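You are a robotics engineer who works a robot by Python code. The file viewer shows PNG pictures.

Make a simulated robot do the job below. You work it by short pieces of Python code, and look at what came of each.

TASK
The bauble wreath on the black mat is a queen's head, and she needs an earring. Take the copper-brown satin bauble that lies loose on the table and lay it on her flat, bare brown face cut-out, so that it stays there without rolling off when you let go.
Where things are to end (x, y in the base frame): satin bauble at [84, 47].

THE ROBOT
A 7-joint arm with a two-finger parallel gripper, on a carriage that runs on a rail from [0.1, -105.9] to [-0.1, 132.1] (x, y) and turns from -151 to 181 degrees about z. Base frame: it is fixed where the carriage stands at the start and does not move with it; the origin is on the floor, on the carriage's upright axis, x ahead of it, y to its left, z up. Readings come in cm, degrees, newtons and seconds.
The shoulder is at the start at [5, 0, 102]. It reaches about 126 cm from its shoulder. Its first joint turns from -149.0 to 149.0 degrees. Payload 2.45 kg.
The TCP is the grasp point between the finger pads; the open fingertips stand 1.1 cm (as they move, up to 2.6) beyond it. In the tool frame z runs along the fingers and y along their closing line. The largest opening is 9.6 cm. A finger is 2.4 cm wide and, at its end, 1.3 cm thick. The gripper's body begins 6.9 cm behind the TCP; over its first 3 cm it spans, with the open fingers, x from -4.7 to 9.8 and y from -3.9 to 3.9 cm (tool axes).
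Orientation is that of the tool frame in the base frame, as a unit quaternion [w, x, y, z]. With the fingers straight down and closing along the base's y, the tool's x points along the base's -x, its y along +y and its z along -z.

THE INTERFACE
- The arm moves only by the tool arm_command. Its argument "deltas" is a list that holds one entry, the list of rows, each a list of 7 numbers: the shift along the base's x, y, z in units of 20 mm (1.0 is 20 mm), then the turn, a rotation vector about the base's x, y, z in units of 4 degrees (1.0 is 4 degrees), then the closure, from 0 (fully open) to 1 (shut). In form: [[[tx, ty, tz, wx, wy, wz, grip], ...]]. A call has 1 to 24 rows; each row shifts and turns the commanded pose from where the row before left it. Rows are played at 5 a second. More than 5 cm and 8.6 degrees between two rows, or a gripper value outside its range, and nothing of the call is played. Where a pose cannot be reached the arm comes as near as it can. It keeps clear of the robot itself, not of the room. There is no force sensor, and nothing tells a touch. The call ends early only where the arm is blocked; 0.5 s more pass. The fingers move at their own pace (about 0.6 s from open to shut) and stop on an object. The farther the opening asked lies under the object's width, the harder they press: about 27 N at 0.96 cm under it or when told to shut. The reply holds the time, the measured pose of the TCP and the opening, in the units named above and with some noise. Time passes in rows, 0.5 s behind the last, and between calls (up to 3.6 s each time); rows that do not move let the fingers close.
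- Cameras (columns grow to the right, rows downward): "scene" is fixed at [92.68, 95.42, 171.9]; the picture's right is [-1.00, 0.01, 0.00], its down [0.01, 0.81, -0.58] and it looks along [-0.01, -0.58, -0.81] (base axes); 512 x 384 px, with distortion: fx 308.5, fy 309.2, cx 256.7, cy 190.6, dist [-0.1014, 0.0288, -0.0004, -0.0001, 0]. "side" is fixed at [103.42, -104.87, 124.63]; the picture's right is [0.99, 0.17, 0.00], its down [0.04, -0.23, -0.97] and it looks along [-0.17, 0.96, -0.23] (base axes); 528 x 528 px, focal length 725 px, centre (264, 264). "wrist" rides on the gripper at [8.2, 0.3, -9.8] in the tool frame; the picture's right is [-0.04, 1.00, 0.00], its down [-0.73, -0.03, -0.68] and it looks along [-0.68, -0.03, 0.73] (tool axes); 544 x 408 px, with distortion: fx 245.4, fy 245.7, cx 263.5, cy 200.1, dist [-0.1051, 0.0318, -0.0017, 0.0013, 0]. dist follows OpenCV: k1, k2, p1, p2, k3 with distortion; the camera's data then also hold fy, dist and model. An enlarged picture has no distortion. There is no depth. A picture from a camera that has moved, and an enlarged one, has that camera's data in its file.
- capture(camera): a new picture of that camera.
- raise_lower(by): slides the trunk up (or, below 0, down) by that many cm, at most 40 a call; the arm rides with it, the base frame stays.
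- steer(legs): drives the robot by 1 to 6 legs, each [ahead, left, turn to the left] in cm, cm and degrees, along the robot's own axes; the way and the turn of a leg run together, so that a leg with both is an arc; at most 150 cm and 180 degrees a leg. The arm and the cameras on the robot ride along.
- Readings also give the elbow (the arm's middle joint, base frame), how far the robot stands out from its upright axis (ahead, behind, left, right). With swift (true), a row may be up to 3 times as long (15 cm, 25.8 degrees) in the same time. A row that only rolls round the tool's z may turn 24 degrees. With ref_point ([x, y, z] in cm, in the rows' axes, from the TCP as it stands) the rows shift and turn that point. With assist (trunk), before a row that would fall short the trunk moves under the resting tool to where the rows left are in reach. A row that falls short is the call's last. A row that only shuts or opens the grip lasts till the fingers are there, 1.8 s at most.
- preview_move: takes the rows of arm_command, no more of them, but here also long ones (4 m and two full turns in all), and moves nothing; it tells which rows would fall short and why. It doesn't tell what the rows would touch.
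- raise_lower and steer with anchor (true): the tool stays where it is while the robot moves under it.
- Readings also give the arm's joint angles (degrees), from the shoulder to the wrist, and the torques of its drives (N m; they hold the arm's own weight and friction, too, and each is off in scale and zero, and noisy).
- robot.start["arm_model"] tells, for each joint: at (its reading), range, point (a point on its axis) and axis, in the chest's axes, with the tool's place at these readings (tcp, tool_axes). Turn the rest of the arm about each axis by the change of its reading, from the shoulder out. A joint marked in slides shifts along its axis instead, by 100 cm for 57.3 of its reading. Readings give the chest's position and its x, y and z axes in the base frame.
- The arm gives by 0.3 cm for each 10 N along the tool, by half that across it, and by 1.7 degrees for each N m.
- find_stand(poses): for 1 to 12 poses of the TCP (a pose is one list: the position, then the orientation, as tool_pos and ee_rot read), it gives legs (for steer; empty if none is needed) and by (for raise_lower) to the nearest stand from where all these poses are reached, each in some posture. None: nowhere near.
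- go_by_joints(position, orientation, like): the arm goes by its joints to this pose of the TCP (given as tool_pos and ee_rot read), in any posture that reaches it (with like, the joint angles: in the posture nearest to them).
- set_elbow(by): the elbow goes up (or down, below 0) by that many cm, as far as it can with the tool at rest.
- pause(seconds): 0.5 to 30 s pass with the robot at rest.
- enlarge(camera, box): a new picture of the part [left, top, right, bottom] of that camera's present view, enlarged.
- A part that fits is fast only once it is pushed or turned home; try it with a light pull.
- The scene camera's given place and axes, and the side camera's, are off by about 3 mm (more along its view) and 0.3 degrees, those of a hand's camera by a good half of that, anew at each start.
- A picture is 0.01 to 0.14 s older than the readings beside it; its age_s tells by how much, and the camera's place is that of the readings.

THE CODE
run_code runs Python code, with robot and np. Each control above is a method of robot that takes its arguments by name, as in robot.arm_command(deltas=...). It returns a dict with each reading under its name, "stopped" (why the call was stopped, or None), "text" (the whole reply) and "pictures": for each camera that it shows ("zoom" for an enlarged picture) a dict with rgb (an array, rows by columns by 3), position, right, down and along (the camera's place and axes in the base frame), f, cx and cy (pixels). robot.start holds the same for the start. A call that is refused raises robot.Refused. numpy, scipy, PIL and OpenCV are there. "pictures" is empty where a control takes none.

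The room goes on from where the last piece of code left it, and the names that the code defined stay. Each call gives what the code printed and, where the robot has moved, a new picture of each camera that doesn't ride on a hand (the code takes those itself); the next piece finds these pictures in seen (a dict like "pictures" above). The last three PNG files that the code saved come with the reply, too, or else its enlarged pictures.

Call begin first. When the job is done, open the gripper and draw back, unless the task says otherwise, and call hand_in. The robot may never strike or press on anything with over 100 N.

Request:
begin()

```text
The code runs in /workdir/runs/start0.
time_s: 0.0
tool_pos: [63.27, -18.74, 106.28]
ee_rot: [0.0, 0.0, 1.0, 0.001]
finger_gap: 9.62
joint angles: [17.9, 113.0, 5.9, 5.9, 0.0, -113.0, -17.9]
joint torques: [1.28, 23.58, 9.19, 16.24, -0.34, 0.2, 0.23]
elbow: [54.45, -16.01, 123.97]
trunk travel left (down, up): [-52.5, 18.5]
robot x, y, heading: [-0.21, 0.03, -0.1]
stands out: [68.0, 26.7, 153.1, 126.9]
chest position: [0.01, -0.01, 101.93]
chest axes: [[1.0, 0.0, 0.0], [0.0, 1.0, 0.0], [0.0, 0.0, 1.0]]
at 0 s; pictures: scene, side
```

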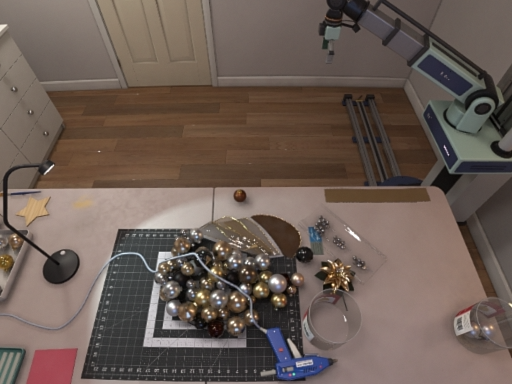

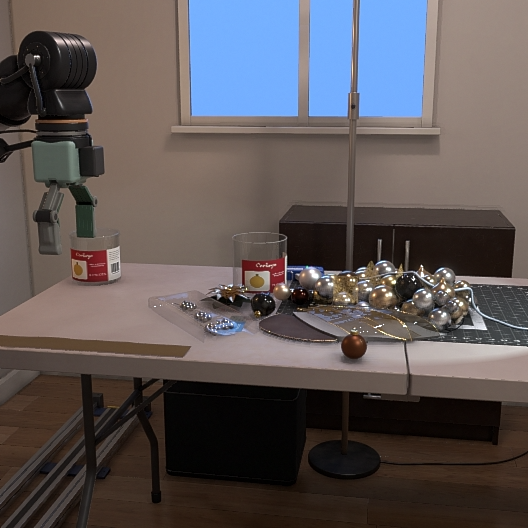

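```python
import numpy as np
from PIL import Image
print(robot.start.keys())
print(robot.start['text'])
print(robot.start['arm_model'])
for k,p in robot.start['pictures'].items():
    print(k,{a:b for a,b in p.items() if a!='rgb'})
z1=robot.enlarge(camera='scene',box=[190,175,330,280])
Image.fromarray(z1['pictures']['zoom']['rgb']).save('z1.png')
z2=robot.enlarge(camera='side',box=[240,260,420,380])
Image.fromarray(z2['pictures']['zoom']['rgb']).save('z2.png')
for z in (z1,z2): print({a:b for a,b in z['pictures']['zoom'].items() if a!='rgb'}, z['pictures']['zoom']['rgb'].shape)
w=robot.capture(camera='wrist')
Image.fromarray(w['pictures']['wrist']['rgb']).save('w.png')
print({a:b for a,b in w['pictures']['wrist'].items() if a!='rgb'})
```

```text
dict_keys(['stopped', 'text', 'time_s', 'tool_pos', 'ee_rot', 'finger_gap', 'joint angles', 'joint torques', 'elbow', 'trunk travel left (down, up)', 'robot x, y, heading', 'stands out', 'chest position', 'chest axes', 'pictures', 'arm_model'])
time_s: 0.0
tool_pos: [63.27, -18.74, 106.28]
ee_rot: [0.0, 0.0, 1.0, 0.001]
finger_gap: 9.62
joint angles: [17.9, 113.0, 5.9, 5.9, 0.0, -113.0, -17.9]
joint torques: [1.28, 23.58, 9.19, 16.24, -0.34, 0.2, 0.23]
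elbow: [54.45, -16.01, 123.97]
trunk travel left (down, up): [-52.5, 18.5]
robot x, y, heading: [-0.21, 0.03, -0.1]
stands out: [68.0, 26.7, 153.1, 126.9]
chest position: [0.01, -0.01, 101.93]
chest axes: [[1.0, 0.0, 0.0], [0.0, 1.0, 0.0], [0.0, 0.0, 1.0]]
{'at': [17.87, 112.98, 5.87, 5.87, 0.0, -112.98, -17.86], 'range': [[-147.0, 147.0], [38.0, 138.0], [0.0, 17.0], [0.0, 17.0], [-164.0, 164.0], [-115.0, 115.0], [-172.0, 172.0]], 'point': [[5.0, 0.0, -13.0], [5.0, 0.0, 0.0], [43.76, -12.5, 17.27], [54.49, -15.96, 22.05], [54.49, -15.96, 22.05], [63.25, -18.78, 25.95], [63.25, -18.79, 19.45]], 'axis': [[0.0, 0.0, -1.0], [-0.3069, -0.9517, 0.0], [0.8762, -0.2826, 0.3904], [0.8762, -0.2826, 0.3904], [0.8762, -0.2826, 0.3904], [-0.3069, -0.9517, 0.0], [0.0, 0.0, -1.0]], 'slides': [False, False, True, True, False, False, False], 'tcp': [63.25, -18.79, 4.29], 'tool_axes': [[-1.0, 0.0002, 0.0], [0.0002, 1.0, 0.0], [0.0, 0.0, -1.0]]}
scene {'position': array([ 92.68,  95.42, 171.9 ]), 'right': array([-0.9999,  0.0134,  0.    ]), 'down': array([ 0.0109,  0.8135, -0.5814]), 'along': array([-0.0078, -0.5814, -0.8136]), 'f': 308.5, 'cx': 256.7, 'cy': 190.6, 'fy': 309.2, 'dist': array([-1.014e-01,  2.880e-02, -4.000e-04, -1.000e-04,  0.000e+00]), 'model': 'radial', 'age_s': 0.044}
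wrist {'position': array([ 55.02, -18.61, 116.12]), 'right': array([ 3.870e-02,  9.993e-01, -3.000e-04]), 'down': array([ 0.7337, -0.0282,  0.6789]), 'along': array([ 0.6784, -0.0265, -0.7343]), 'f': 245.4, 'cx': 263.5, 'cy': 200.1, 'fy': 245.7, 'dist': array([-0.1051,  0.0318, -0.0017,  0.0013,  0.    ]), 'model': 'radial', 'age_s': 0.023}
side {'position': array([ 103.42, -104.87,  124.63]), 'right': array([0.9855, 0.1695, 0.    ]), 'down': array([ 0.0388, -0.2256, -0.9734]), 'along': array([-0.165 ,  0.9594, -0.2289]), 'f': 725.3, 'cx': 264.0, 'cy': 264.0, 'age_s': 0.06}
{'position': array([ 92.68,  95.42, 171.9 ]), 'right': array([-0.9999,  0.0134,  0.    ]), 'down': array([ 0.0109,  0.8135, -0.5814]), 'along': array([-0.0078, -0.5814, -0.8136]), 'f': 1112.6, 'cx': 243.7, 'cy': 56.9, 'age_s': 0.044} (384, 512, 3)
{'position': array([ 103.42, -104.87,  124.63]), 'right': array([0.9855, 0.1695, 0.    ]), 'down': array([ 0.0388, -0.2256, -0.9734]), 'along': array([-0.165 ,  0.9594, -0.2289]), 'f': 2127.6, 'cx': 70.4, 'cy': 99.7, 'age_s': 0.06} (528, 528, 3)
{'position': array([ 55.02, -18.61, 116.12]), 'right': array([ 3.870e-02,  9.993e-01, -3.000e-04]), 'down': array([ 0.7337, -0.0282,  0.6789]), 'along': array([ 0.6784, -0.0265, -0.7343]), 'f': 245.4, 'cx': 263.5, 'cy': 200.1, 'fy': 245.7, 'dist': array([-0.1051,  0.0318, -0.0017,  0.0013,  0.    ]), 'model': 'radial', 'age_s': 0.023}
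at 0 s; pictures: z1.png, z2.png, w.png
```

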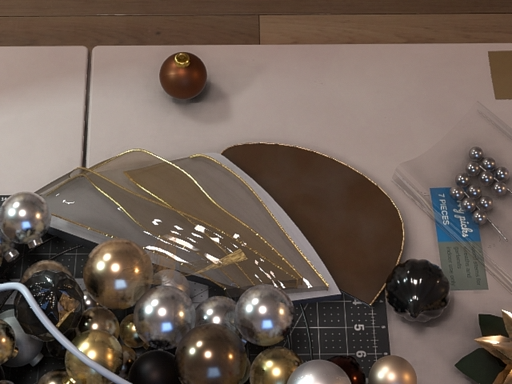

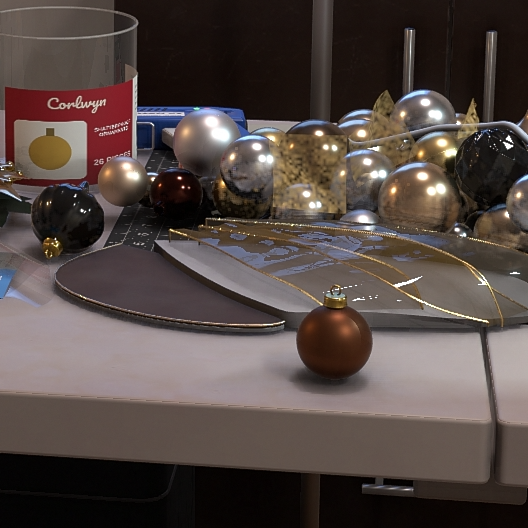

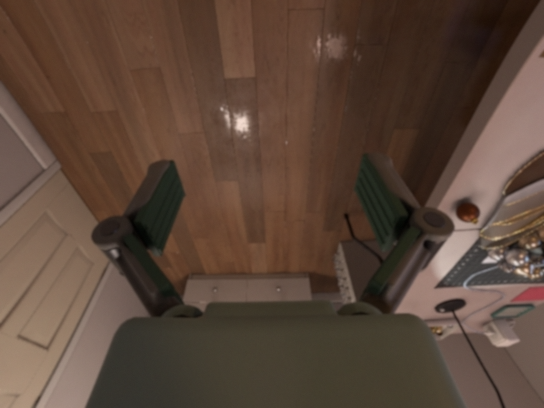

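```python
import cv2
def ray(p,u,v):
    if 'dist' in p and p['dist'] is not None:
        K=np.array([[p['f'],0,p['cx']],[0,p.get('fy',p['f']),p['cy']],[0,0,1]])
        xy=cv2.undistortPoints(np.array([[[u,v]]],float),K,np.array(p['dist']))[0,0]
    else:
        xy=np.array([(u-p['cx'])/p['f'],(v-p['cy'])/p['f']])
    d=p['along']+xy[0]*p['right']+xy[1]*p['down']
    return np.array(p['position'],float),d/np.linalg.norm(d)
def tri(*rays):
    A=np.zeros((3,3));b=np.zeros(3)
    for o,d in rays:
        M=np.eye(3)-np.outer(d,d);A+=M;b+=M@o
    X=np.linalg.solve(A,b)
    return X,[np.linalg.norm(np.cross(X-o,d)) for o,d in rays]
def proj(p,X):
    X=np.array(X,float)-p['position']
    c=np.array([X@p['right'],X@p['down'],X@p['along']])
    if 'dist' in p:
        K=np.array([[p['f'],0,p['cx']],[0,p.get('fy',p['f']),p['cy']],[0,0,1]])
        return cv2.projectPoints(c[None],np.zeros(3),np.zeros(3),K,np.array(p['dist']))[0][0,0]
    return np.array([p['cx']+p['f']*c[0]/c[2],p['cy']+p['f']*c[1]/c[2]])
def onz(p,u,v,z):
    o,d=ray(p,u,v);return o+d*(z-o[2])/d[2]
Z1=z1['pictures']['zoom'];Z2=z2['pictures']['zoom']
print('ball',tri(ray(Z1,183,76),ray(Z2,334.5,341)))
print('cap',tri(ray(Z1,183,58),ray(Z2,335.5,292)))
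print('face corner',tri(ray(Z1,221,152),ray(Z2,284,323)))
print('face corner2',tri(ray(Z1,372,304),ray(Z2,126,243)))
print('black',tri(ray(Z1,419,289),ray(Z2,68,217)))
def zoom(cam,box,name):
    z=robot.enlarge(camera=cam,box=box)['pictures']['zoom']
    Image.fromarray(z['rgb']).save(name);return z
Z3=zoom('scene',[222,182,258,209],'z3.png')
Z4=zoom('side',[328,322,378,372],'z4.png')
Z5=zoom('scene',[240,205,320,265],'z5.png')
```

```text
ball (array([98.06201954, 29.79735864, 76.77895795]), [np.float64(0.03924276303528965), np.float64(0.03924276303527581)])
cap (array([97.96869348, 29.90844298, 80.14723067]), [np.float64(0.01886531891493618), np.float64(0.018865318914953657)])
face corner (array([94.16371041, 37.93691618, 75.00685301]), [np.float64(0.035182895695412), np.float64(0.03518289569539727)])
face corner2 (array([80.38387839, 54.47857987, 75.17895403]), [np.float64(0.08536907110942164), np.float64(0.08536907110941572)])
black (array([76.04121013, 53.91439034, 77.21786928]), [np.float64(0.12263211553841193), np.float64(0.12263211553838238)])
at 0 s; pictures: z3.png, z4.png, z5.png
```

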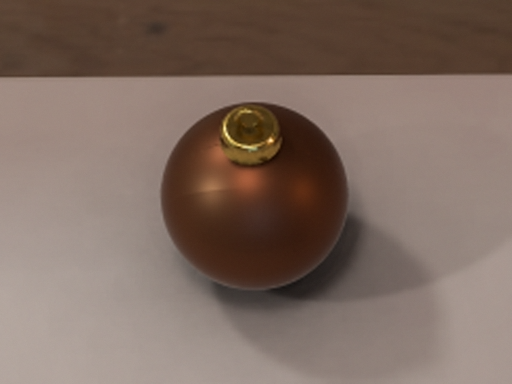

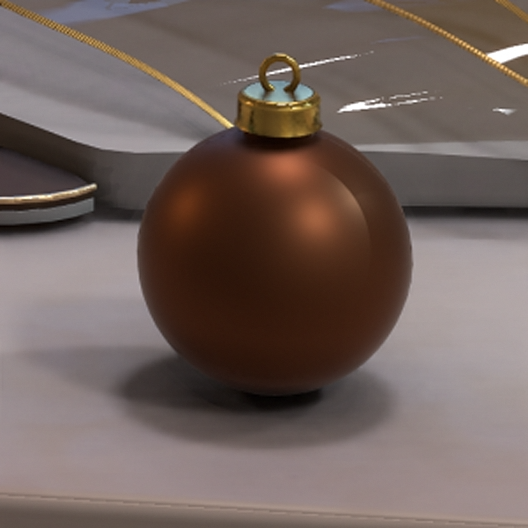

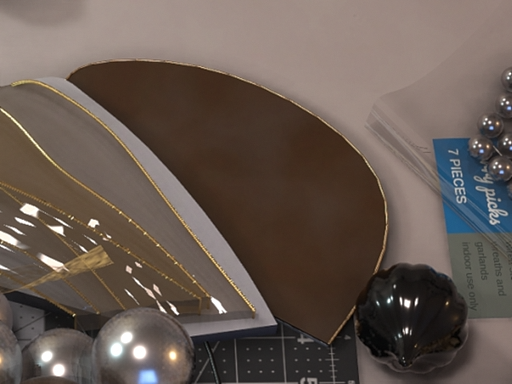

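```python
B,e=tri(ray(Z3,255,196),ray(Z4,275,260));print(B,e)
print('R scene',93.5/Z3['f']*np.linalg.norm(B-Z3['position']),'R side',137.5/Z4['f']*np.linalg.norm(B-Z4['position']))
print('cap top',tri(ray(Z3,250,129),ray(Z4,279,92)))
for p,n in((Z5,'m1.png'),(Z2,'m2.png')):
    im=p['rgb'].copy();uv=proj(p,[84,47,75.1]);print(uv)
    cv2.circle(im,tuple(int(round(x)) for x in uv),4,(0,255,0),1)
    Image.fromarray(im).save(n)
print(robot.find_stand(poses=[[98,29.8,77,0,0,1,0],[84,47,77,0,0,1,0],[98,29.8,95,0,0,1,0],[84,47,95,0,0,1,0]]))
```

```text
[98.05946122 29.72346659 76.73114438] [np.float64(0.031230142819056356), np.float64(0.031230142819057487)]
R scene 2.4746797409880106 R side 2.5664104674802615
cap top (array([98.0402511 , 29.83542311, 79.93953291]), [np.float64(0.035394016103220995), np.float64(0.035394016103212585)])
[253.15514683 215.50833493]
[158.07608297 274.91971356]
{'stopped': None, 'text': 'legs: [[-0.02, 22.6, 0.0]]\nby: 0.0', 'legs': [[-0.02, 22.6, 0.0]], 'by': 0.0, 'pictures': {}}
at 0 s; pictures: scene, side, m1.png, m2.png
```

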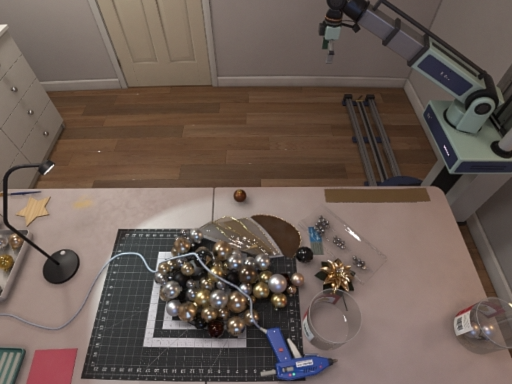

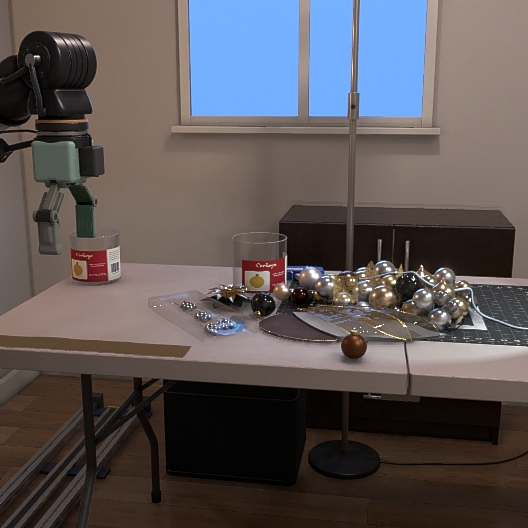

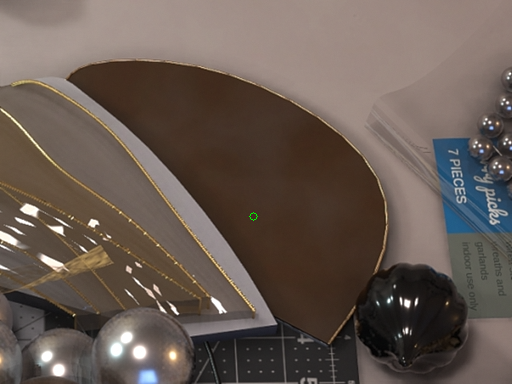

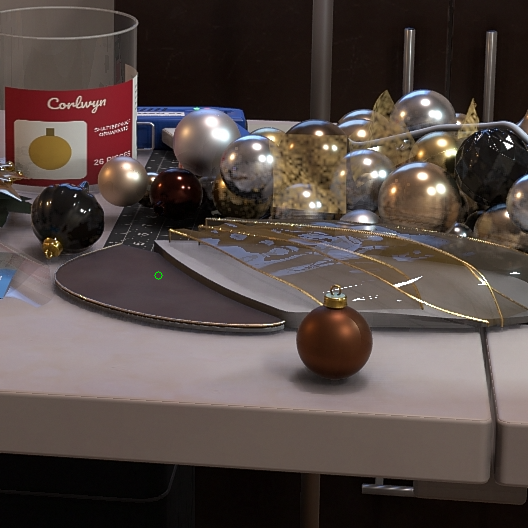

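```python
from scipy.spatial.transform import Rotation as Rot
for uv in [(68,80),(130,135),(180,190),(215,235),(245,275),(275,322)]:
    print(uv,onz(Z5,*uv,75.6).round(2))
def q2R(q): return Rot.from_quat([q[1],q[2],q[3],q[0]])
def Rdown(yaw): return Rot.from_euler('z',yaw,degrees=True)*q2R([0,0,1,0])
S=dict(robot.start);G=0.0
def rows_to(p,R=None,g=None,step=3.0,rstep=6.0,frm=None):
    p0=np.array(S['tool_pos']) if frm is None else frm[0];R0=q2R(S['ee_rot']) if frm is None else frm[1]
    d=np.array(p,float)-p0
    rv=np.zeros(3) if R is None else np.degrees((R*R0.inv()).as_rotvec())
    n=int(max(1,np.ceil(np.linalg.norm(d)/step),np.ceil(np.linalg.norm(rv)/rstep)))
    return [list(map(float,list(d/n/2)+list(rv/n/4)+[G if g is None else g])) for _ in range(n)]
def play(rows):
    global S,G
    for i in range(0,len(rows),24):
        S=robot.arm_command(deltas=[rows[i:i+24]]);G=rows[min(i+23,len(rows)-1)][6]
        if S['stopped']: print('STOPPED',S['stopped']);break
    print({k:S[k] for k in('time_s','tool_pos','ee_rot','finger_gap','joint angles','joint torques') if k in S})
    return S
r=rows_to([98.05,29.75,92],Rdown(33))
print(len(r),robot.preview_move(deltas=[r])['text'])
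r2=r+rows_to([98.05,29.75,77],None,frm=(np.array([98.05,29.75,92]),Rdown(33)),step=20)+rows_to([84,47,78],None,frm=(np.array([98.05,29.75,77]),Rdown(33)),step=30)
print(robot.preview_move(deltas=[r2])['text'])
```

```text
(68, 80) [94.13 38.56 75.6 ]
(130, 135) [90.66 42.17 75.6 ]
(180, 190) [87.98 45.64 75.6 ]
(215, 235) [86.18 48.38 75.6 ]
(245, 275) [84.68 50.75 75.6 ]
(275, 322) [83.25 53.46 75.6 ]
21 every row is in reach
every row is in reach
at 0 s; pictures: scene, side
```

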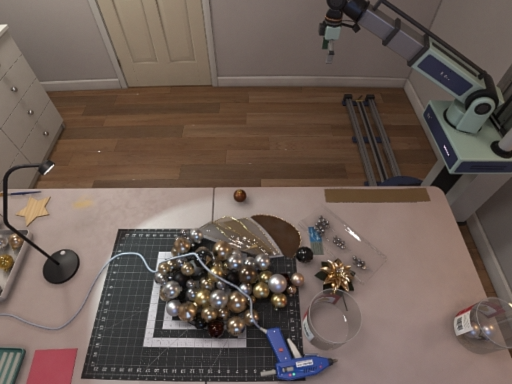

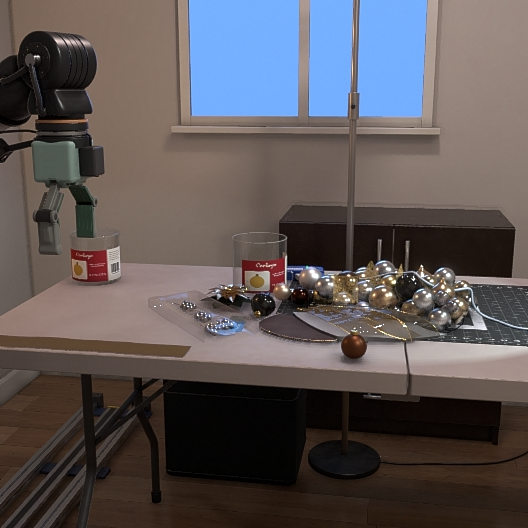

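```python
play(rows_to([98.05,29.75,93],Rdown(33),step=2.6))
def wr(name):
    w=robot.capture(camera='wrist')['pictures']['wrist']
    Image.fromarray(w['rgb']).resize((1088,816),Image.LANCZOS).save(name);return w
W1=wr('w1.png');print(proj(W1,B),proj(W1,[84,47,75.1]))
```

```text
{'time_s': 5.3, 'tool_pos': [97.98, 29.7, 93.13], 'ee_rot': [-0.003, -0.28, 0.96, -0.002], 'finger_gap': 9.62, 'joint angles': [-17.7, 97.5, 15.0, 15.0, -0.2, -97.7, -14.9], 'joint torques': [1.14, 38.39, 1.31, 6.64, -0.22, 0.31, 0.14]}
[263.00808376  87.29216911] [471.98007144  54.29848496]
at 5 s; pictures: scene, side, w1.png
```

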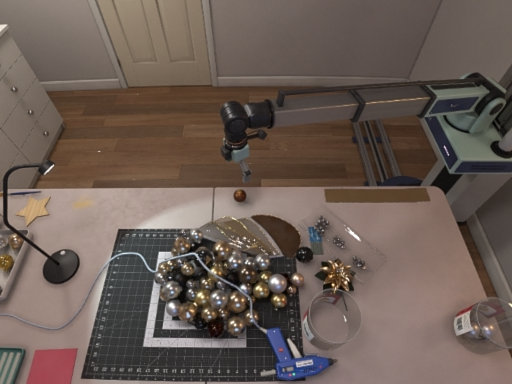

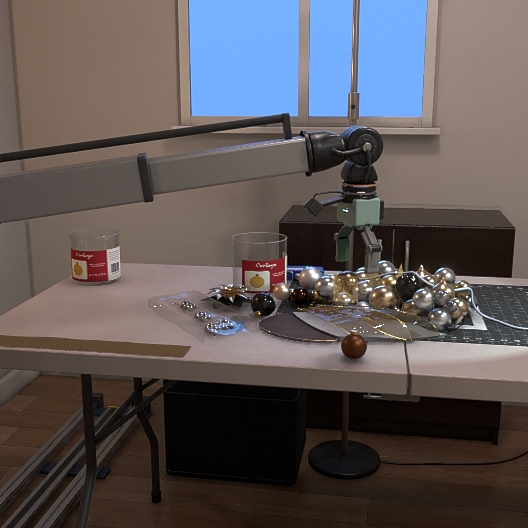

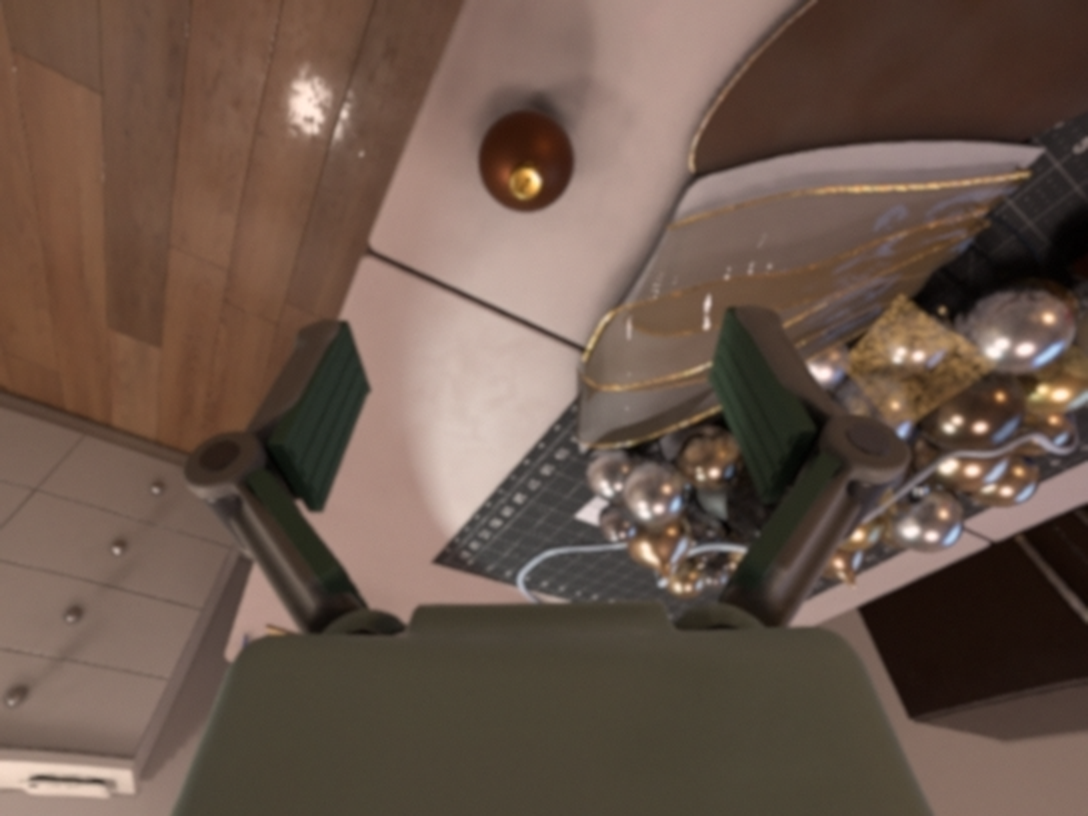

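```python
def wz(box,name):
    z=robot.enlarge(camera='wrist',box=box)['pictures']['zoom']
    Image.fromarray(z['rgb']).save(name);return z
WZ1=wz([215,44,311,116],'wz1.png')
S1=dict(S)
play(rows_to([98.05,29.75,84.5],Rdown(33),step=1.5))
W2=wr('w2.png');print(proj(W2,B))
u,v=proj(W2,B)
WZ2=wz([int(u-64),int(v-56),int(u+64),int(v+40)],'wz2.png');S2=dict(S)
```

```text
{'time_s': 7.0, 'tool_pos': [97.9, 29.63, 84.59], 'ee_rot': [0.005, -0.285, 0.959, 0.002], 'finger_gap': 9.62, 'joint angles': [-17.7, 92.5, 14.8, 14.8, 0.2, -92.0, -15.4], 'joint torques': [0.95, 38.32, -1.18, 3.32, -0.35, 0.27, 0.21]}
[264.12003154 122.47115955]
at 7 s; pictures: scene, side, wz1.png, w2.png, wz2.png
```

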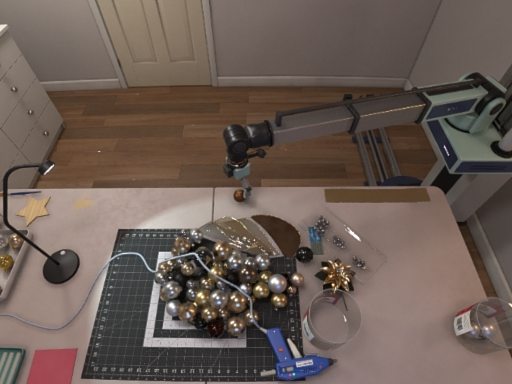

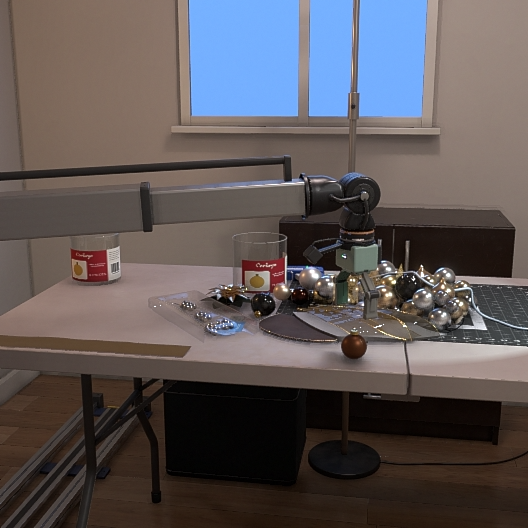

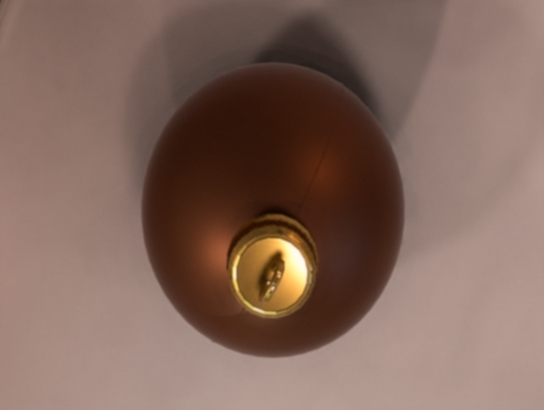

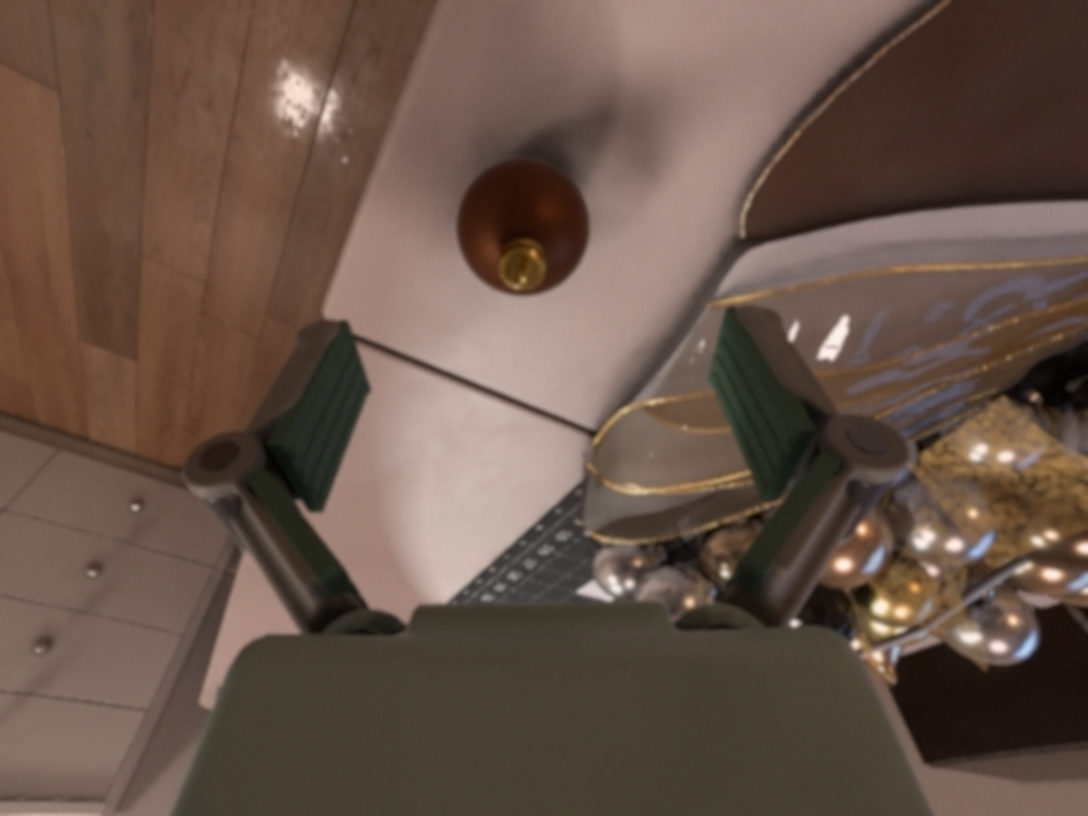

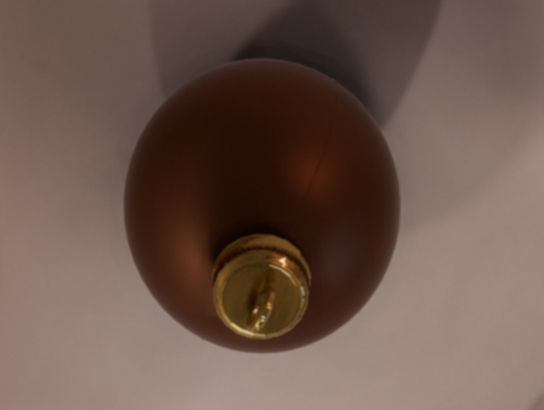

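```python
from scipy.optimize import least_squares
from scipy import ndimage as ndi
def outline(p,c,r,skip=None):
    im=p['rgb'].astype(float)
    f=ndi.gaussian_filter((im[...,1]+im[...,2])/(im[...,0]*2+5),1.2)
    pts=[]
    for a in np.arange(0,360,4):
        if skip and any(s0<=a<=s1 for s0,s1 in skip): continue
        t=np.arange(r*0.85,r*1.2,0.5);x=c[0]+t*np.cos(np.radians(a));y=c[1]+t*np.sin(np.radians(a))
        g=np.gradient(ndi.map_coordinates(ndi.gaussian_filter(im[...,1]+im[...,2],1.0),[y,x],order=1))
        i=np.argmax(g);pts.append((x[i],y[i]))
    return np.array(pts)
def cone(p,pts):
    D=np.array([ray(p,*q)[1] for q in pts]);a=D.mean(0);a/=np.linalg.norm(a)
    def res(x):
        n=x[:3]/np.linalg.norm(x[:3]);return np.r_[(np.arccos(np.clip(D@n,-1,1))-x[3])*p['f'],np.linalg.norm(x[:3])-1]
    s=least_squares(res,np.r_[a,np.arccos(D@a).mean()],loss='cauchy',f_scale=1.0)
    n=s.x[:3]/np.linalg.norm(s.x[:3]);return p['position'],n,s.x[3],np.median(abs(s.fun))
cs=[cone(WZ1,outline(WZ1,(273,209),138)),cone(WZ2,outline(WZ2,(262,205),142)),cone(Z3,outline(Z3,(255,196),93)),cone(Z4,outline(Z4,(275,260),137))]
for o,n,a,e in cs: print(o,n.round(3),np.degrees(a).round(3),round(e,2),'R2.5 ->',(o+n*2.5/np.sin(a)).round(2))
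print(tri(cs[0][:2],cs[1][:2]))
for s in (S1,S2): print(s['tool_pos'],s['ee_rot'])
```

```text
[ 90.87  25.63 103.09] [ 0.243  0.138 -0.96 ] 5.17 0.25 R2.5 -> [97.61 29.45 76.45]
[90.88 25.38 94.26] [ 0.352  0.201 -0.914] 7.393 0.38 R2.5 -> [97.72 29.28 76.5 ]
[ 92.68  95.42 171.9 ] [ 0.047 -0.568 -0.822] 1.21 0.42 R2.5 -> [98.25 28.22 74.64]
[ 103.42 -104.87  124.63] [-0.038  0.942 -0.335] 1.003 0.69 R2.5 -> [98.01 29.64 76.81]
(array([97.61454762, 29.33838284, 76.63589948]), [np.float64(0.10341326949528414), np.float64(0.10341326949529599)])
[97.98, 29.7, 93.13] [-0.003, -0.28, 0.96, -0.002]
[97.9, 29.63, 84.59] [0.005, -0.285, 0.959, 0.002]
at 7 s; pictures: none, as the robot has not moved
```

```python
Bw=np.array([97.7,29.38,76.5])
play(rows_to([97.7,29.38,81.5],Rdown(33),step=1.0))
play(rows_to([97.7,29.38,77.3],Rdown(33),step=0.6))
W3=wr('w3.png');print(proj(W3,Bw),proj(W3,S['tool_pos']))
Z6=zoom('side',[313,295,393,375],'z6.png')
Z7=zoom('scene',[208,170,272,218],'z7.png')
```

```text
{'time_s': 8.3, 'tool_pos': [97.85, 29.49, 81.3], 'ee_rot': [-0.003, -0.284, 0.959, -0.001], 'finger_gap': 9.62, 'joint angles': [-17.6, 90.6, 14.7, 14.7, -0.1, -90.9, -15.5], 'joint torques': [0.86, 38.39, -2.27, 1.36, -0.39, 0.23, 0.19]}
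{'time_s': 10.2, 'tool_pos': [97.6, 29.39, 77.37], 'ee_rot': [-0.003, -0.284, 0.959, -0.001], 'finger_gap': 9.62, 'joint angles': [-17.6, 88.3, 14.7, 14.7, -0.1, -88.5, -15.5], 'joint torques': [0.71, 37.96, -3.83, 0.29, -0.38, 0.31, 0.2]}
[263.64937743 176.11678114] [264.80221675 184.98791881]
at 10 s; pictures: scene, side, w3.png, z6.png, z7.png
```

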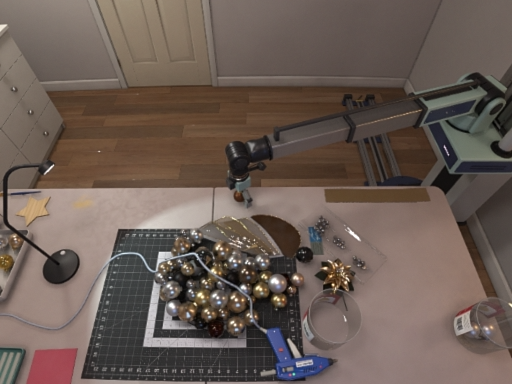

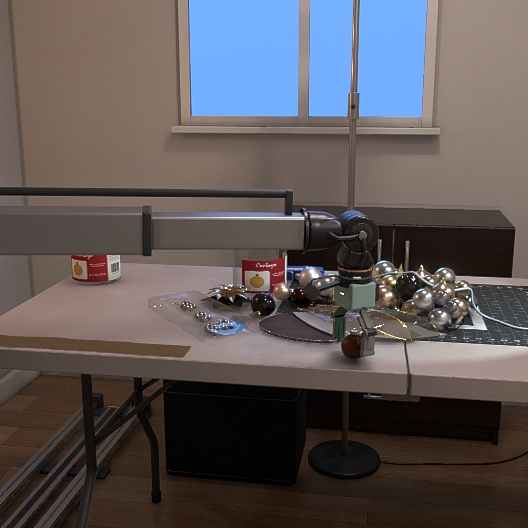

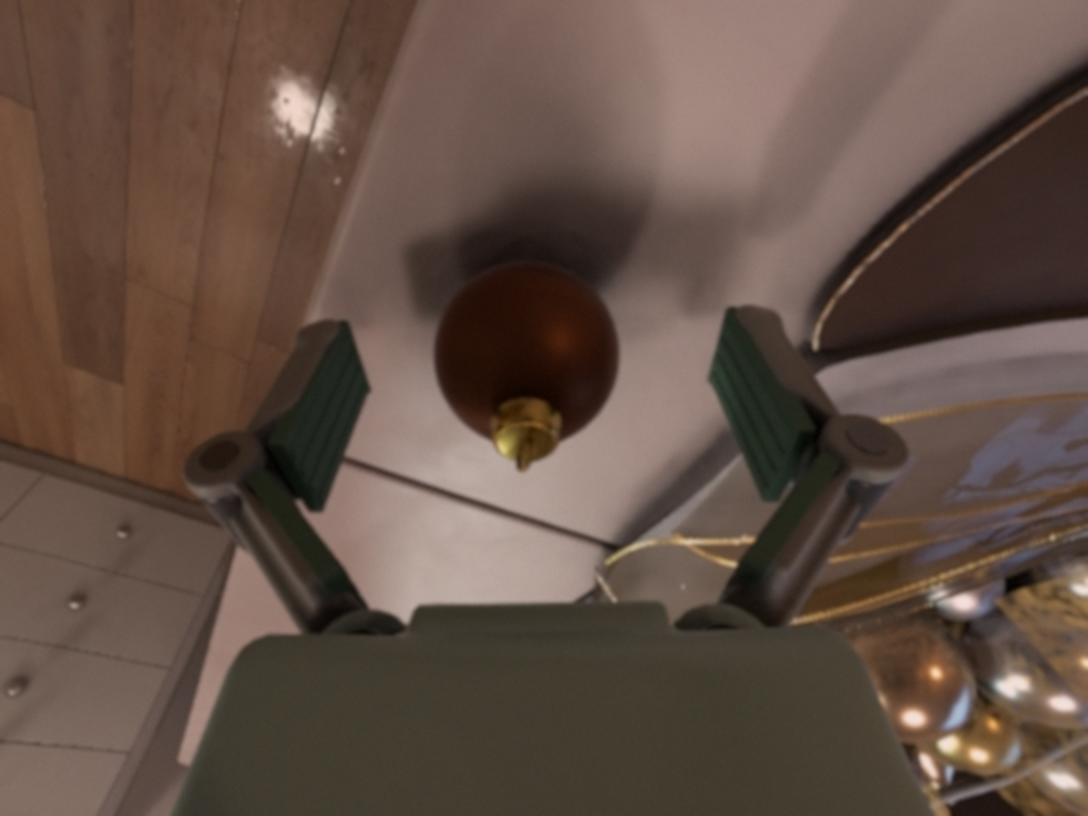

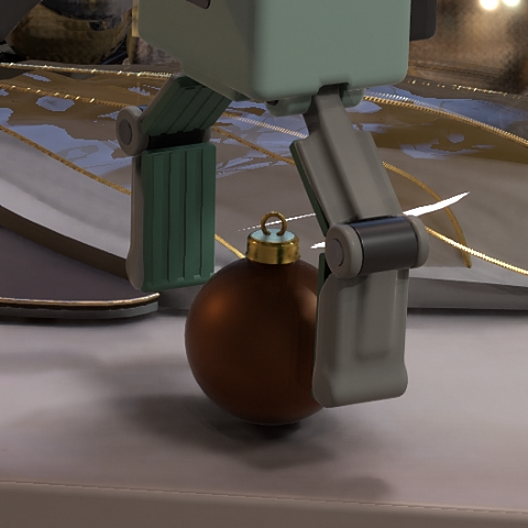

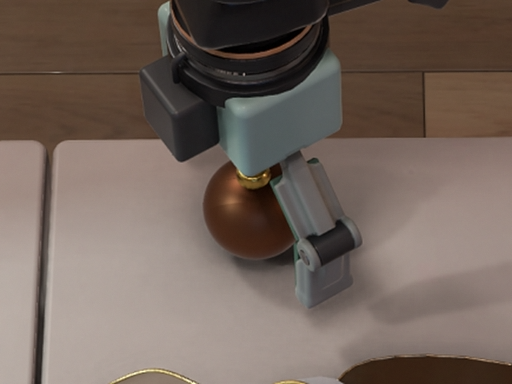

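```python
ty=Rdown(33).apply([0,1,0]);tx=Rdown(33).apply([1,0,0])
def shift(d,g=None,n=1):
    d=np.array(d,float);return [list(map(float,list(d/n/2)+[0,0,0,G if g is None else g])) for _ in range(n)]
def grip(g,n):
    return [[0,0,0,0,0,0,float(x)] for x in np.linspace(G,g,n+1)[1:]]
play(shift(-0.28*ty,n=2))
play(grip(0.37,3))
W4=wr('w4.png');print(proj(W4,Bw),proj(W4,S['tool_pos']))
Z6=zoom('side',[313,295,393,375],'z6.png')
Z7=zoom('scene',[208,170,272,218],'z7.png')
```

```text
{'time_s': 10.9, 'tool_pos': [98.03, 29.23, 77.27], 'ee_rot': [-0.003, -0.284, 0.959, -0.001], 'finger_gap': 9.62, 'joint angles': [-17.5, 88.2, 14.8, 14.8, -0.1, -88.5, -15.6], 'joint torques': [1.55, 39.23, -2.83, 0.77, -0.31, 0.08, 0.13]}
{'time_s': 12.3, 'tool_pos': [97.9, 29.11, 77.41], 'ee_rot': [0.003, -0.285, 0.958, 0.001], 'finger_gap': 6.07, 'joint angles': [-17.3, 88.3, 14.7, 14.7, 0.2, -87.9, -15.8], 'joint torques': [0.88, 38.88, -3.01, 0.76, -0.35, 0.19, 0.19]}
[269.25911607 174.75198458] [263.19904507 185.85324253]
at 12 s; pictures: scene, side, w4.png, z6.png, z7.png
```

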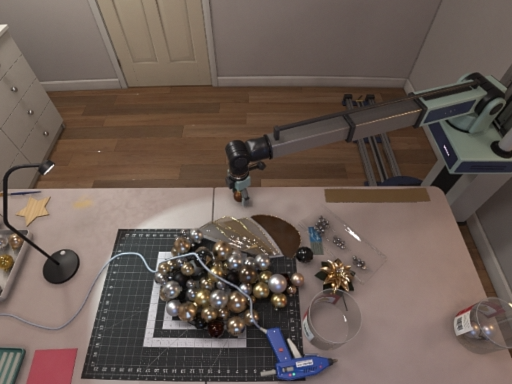

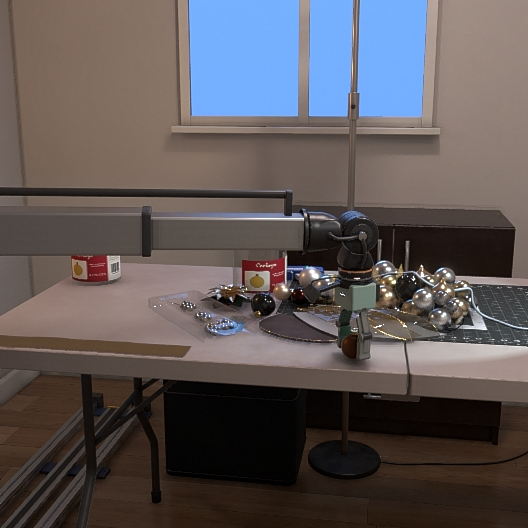

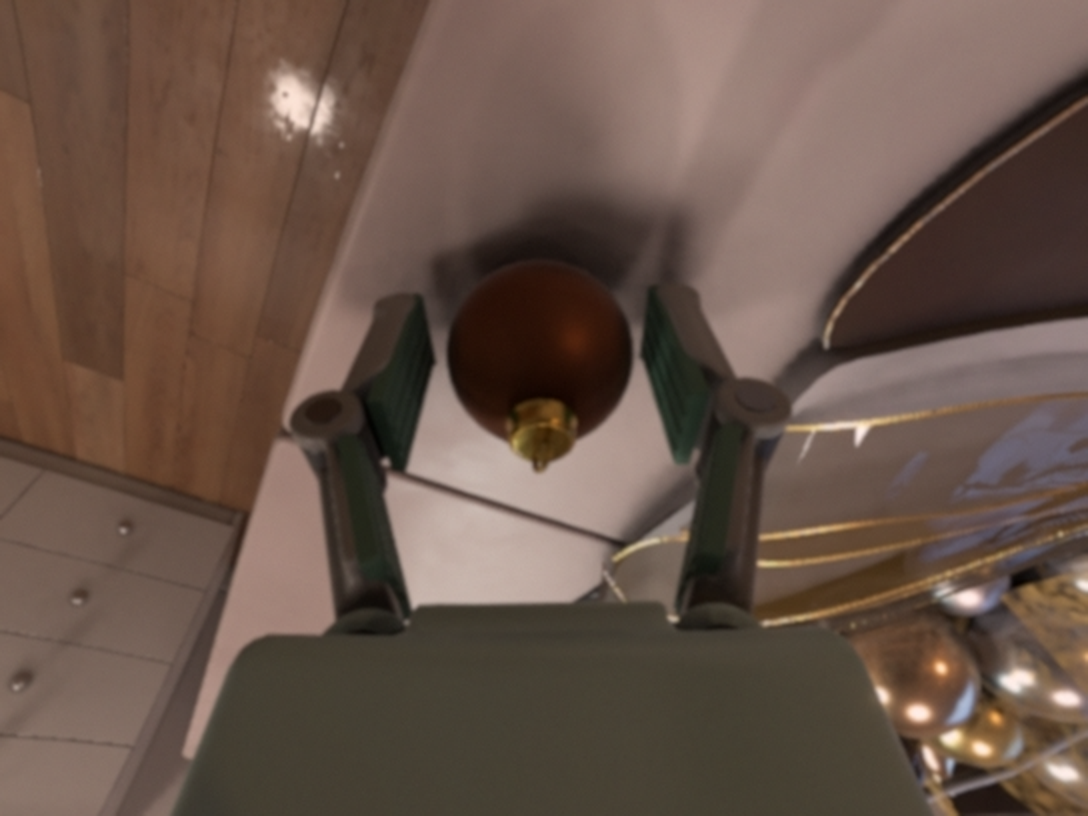

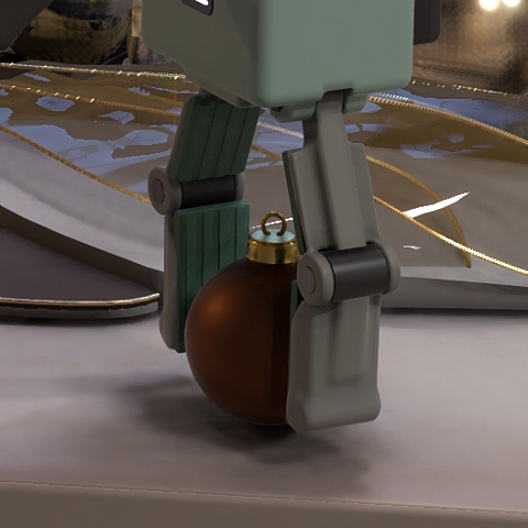

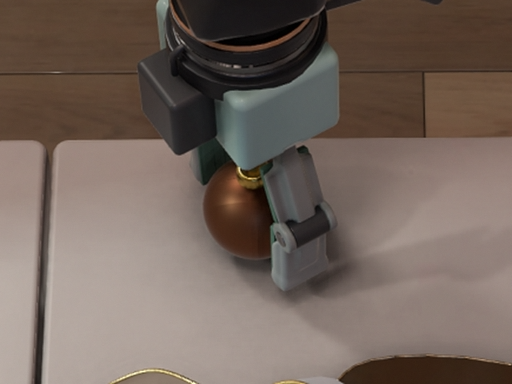

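```python
play(grip(0.53,4)+shift([0,0,0],g=0.53,n=2))
Sg=dict(S)
W5=wr('w5.png')
Z6=zoom('side',[313,295,393,375],'z6.png')
WZ5=wz([205,122,333,242],'wz5.png')
```

```text
{'time_s': 14.1, 'tool_pos': [97.89, 29.1, 77.42], 'ee_rot': [0.003, -0.285, 0.958, 0.001], 'finger_gap': 4.94, 'joint angles': [-17.3, 88.3, 14.7, 14.7, 0.2, -87.9, -15.8], 'joint torques': [0.87, 38.6, -2.99, 0.29, -0.36, 0.14, 0.21]}
at 14 s; pictures: scene, side, w5.png, z6.png, wz5.png
```

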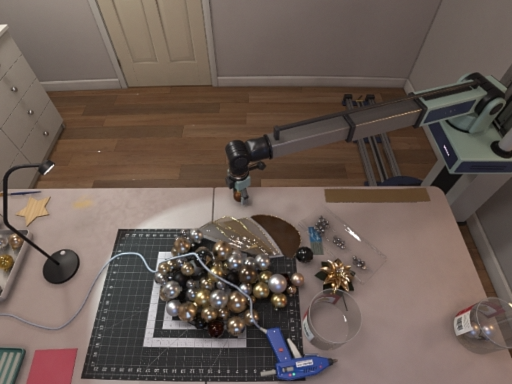

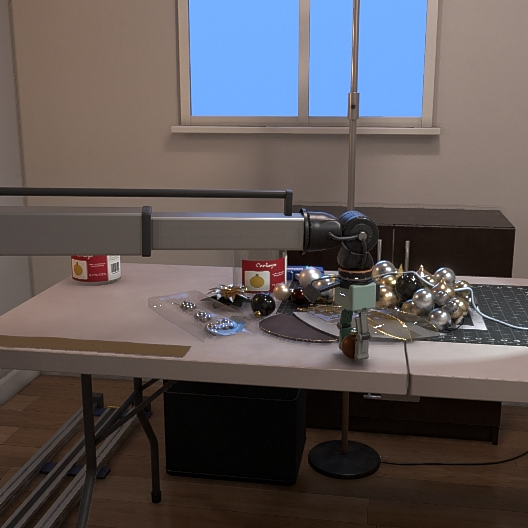

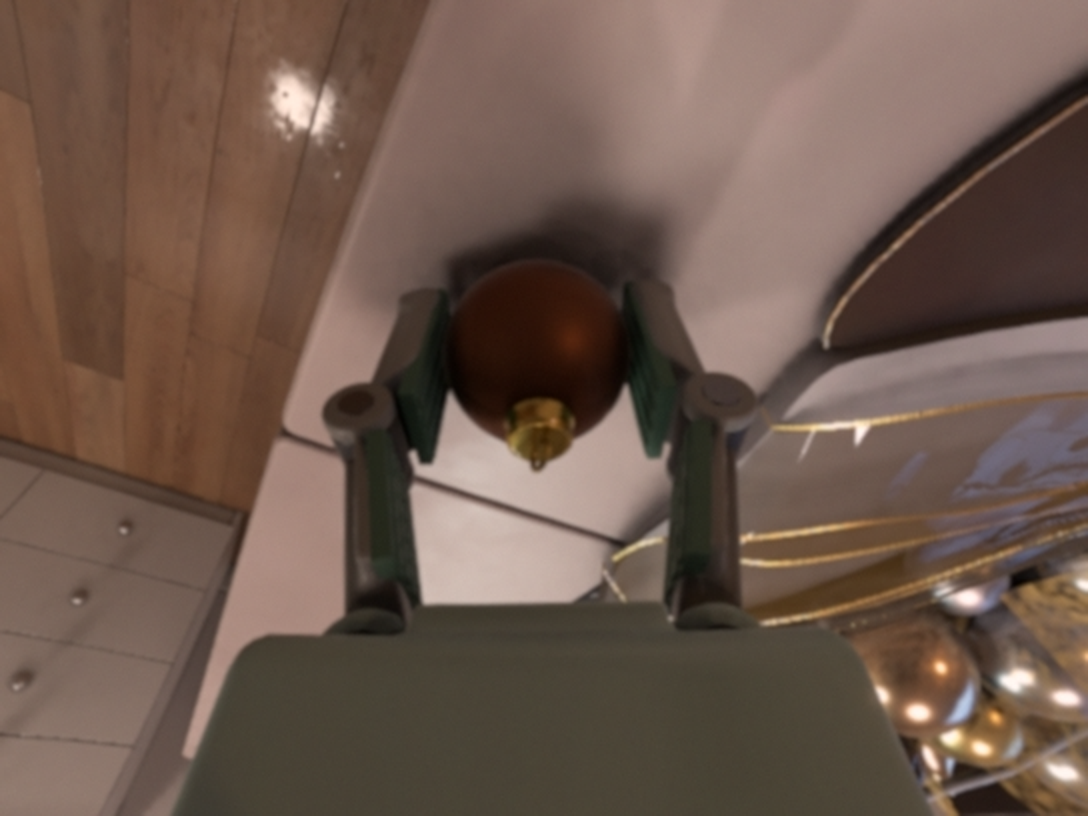

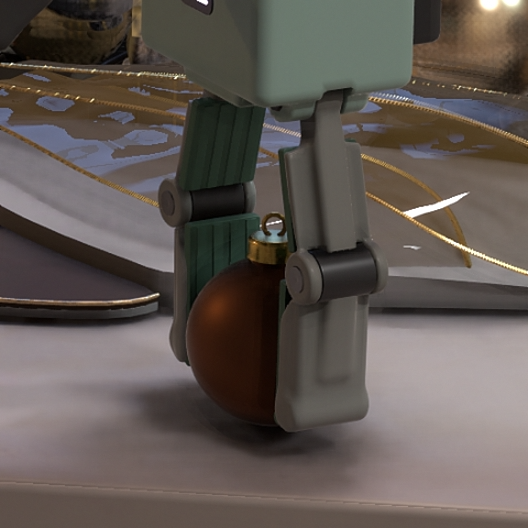

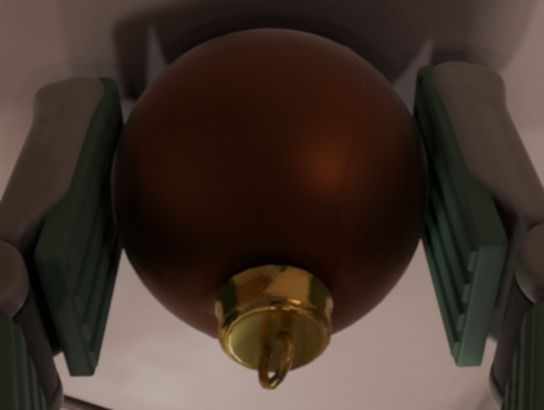

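```python
play(shift([0,0,2],n=4)+shift([0,0,6],n=6))
W6=wr('w6.png')
WZ6=wz([205,122,333,242],'wz6.png')
Z8=zoom('side',[313,265,393,345],'z8.png')
```

```text
{'time_s': 16.6, 'tool_pos': [97.81, 29.16, 85.23], 'ee_rot': [0.003, -0.285, 0.958, 0.001], 'finger_gap': 4.94, 'joint angles': [-17.3, 92.9, 14.7, 14.7, 0.2, -92.5, -15.8], 'joint torques': [0.62, 39.36, -0.73, 3.52, -0.37, 0.1, 0.2]}
at 17 s; pictures: scene, side, w6.png, wz6.png, z8.png
```

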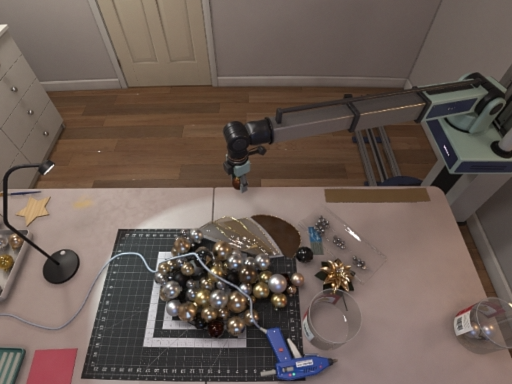

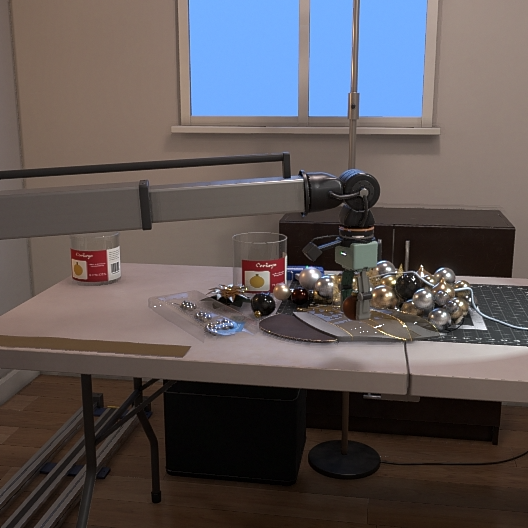

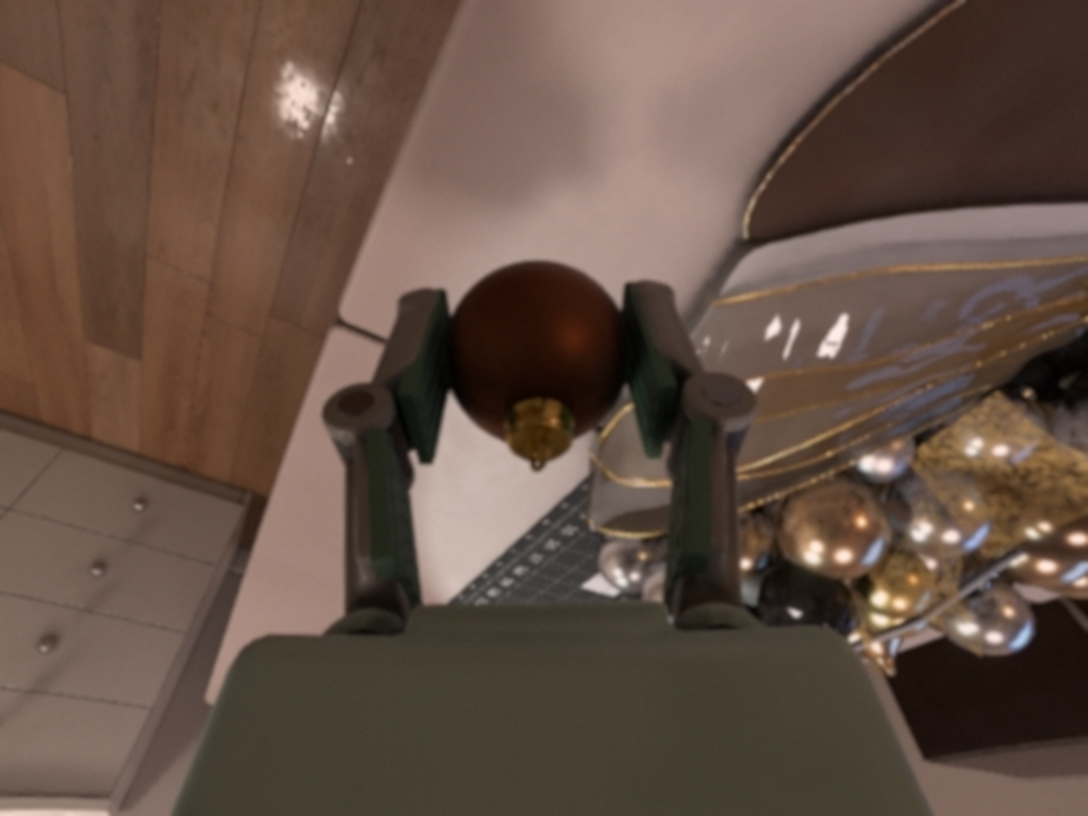

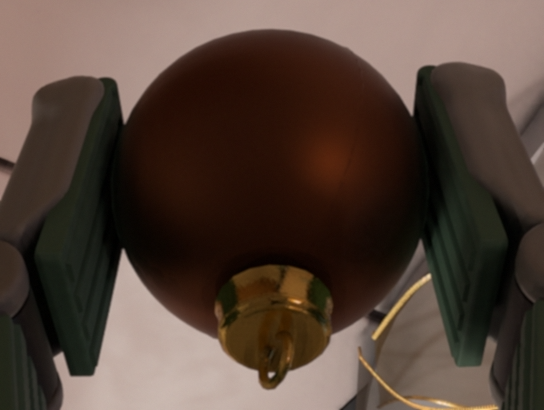

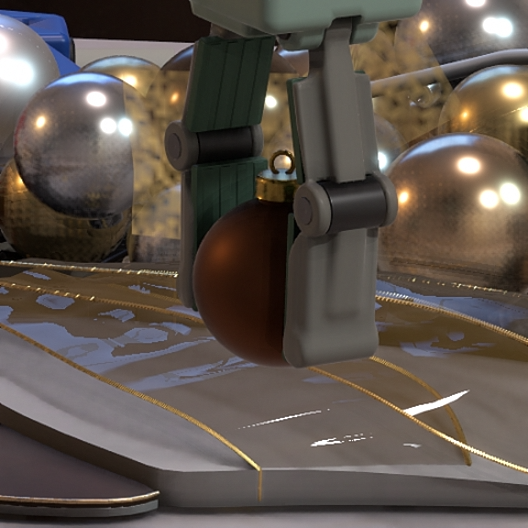

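```python
play(rows_to([84,47,85.3],None,step=1.4))
W7=wr('w7.png')
Z9=zoom('side',[250,260,340,350],'z9.png')
Z10=zoom('scene',[240,195,320,265],'z10.png')
```

```text
{'time_s': 20.5, 'tool_pos': [84.17, 47.02, 85.56], 'ee_rot': [0.003, -0.285, 0.958, 0.001], 'finger_gap': 4.53, 'joint angles': [-30.7, 93.2, 13.2, 13.2, 0.1, -92.7, -2.4], 'joint torques': [0.91, 37.25, -0.8, 4.2, -0.22, 0.08, 0.2]}
at 21 s; pictures: scene, side, w7.png, z9.png, z10.png
```

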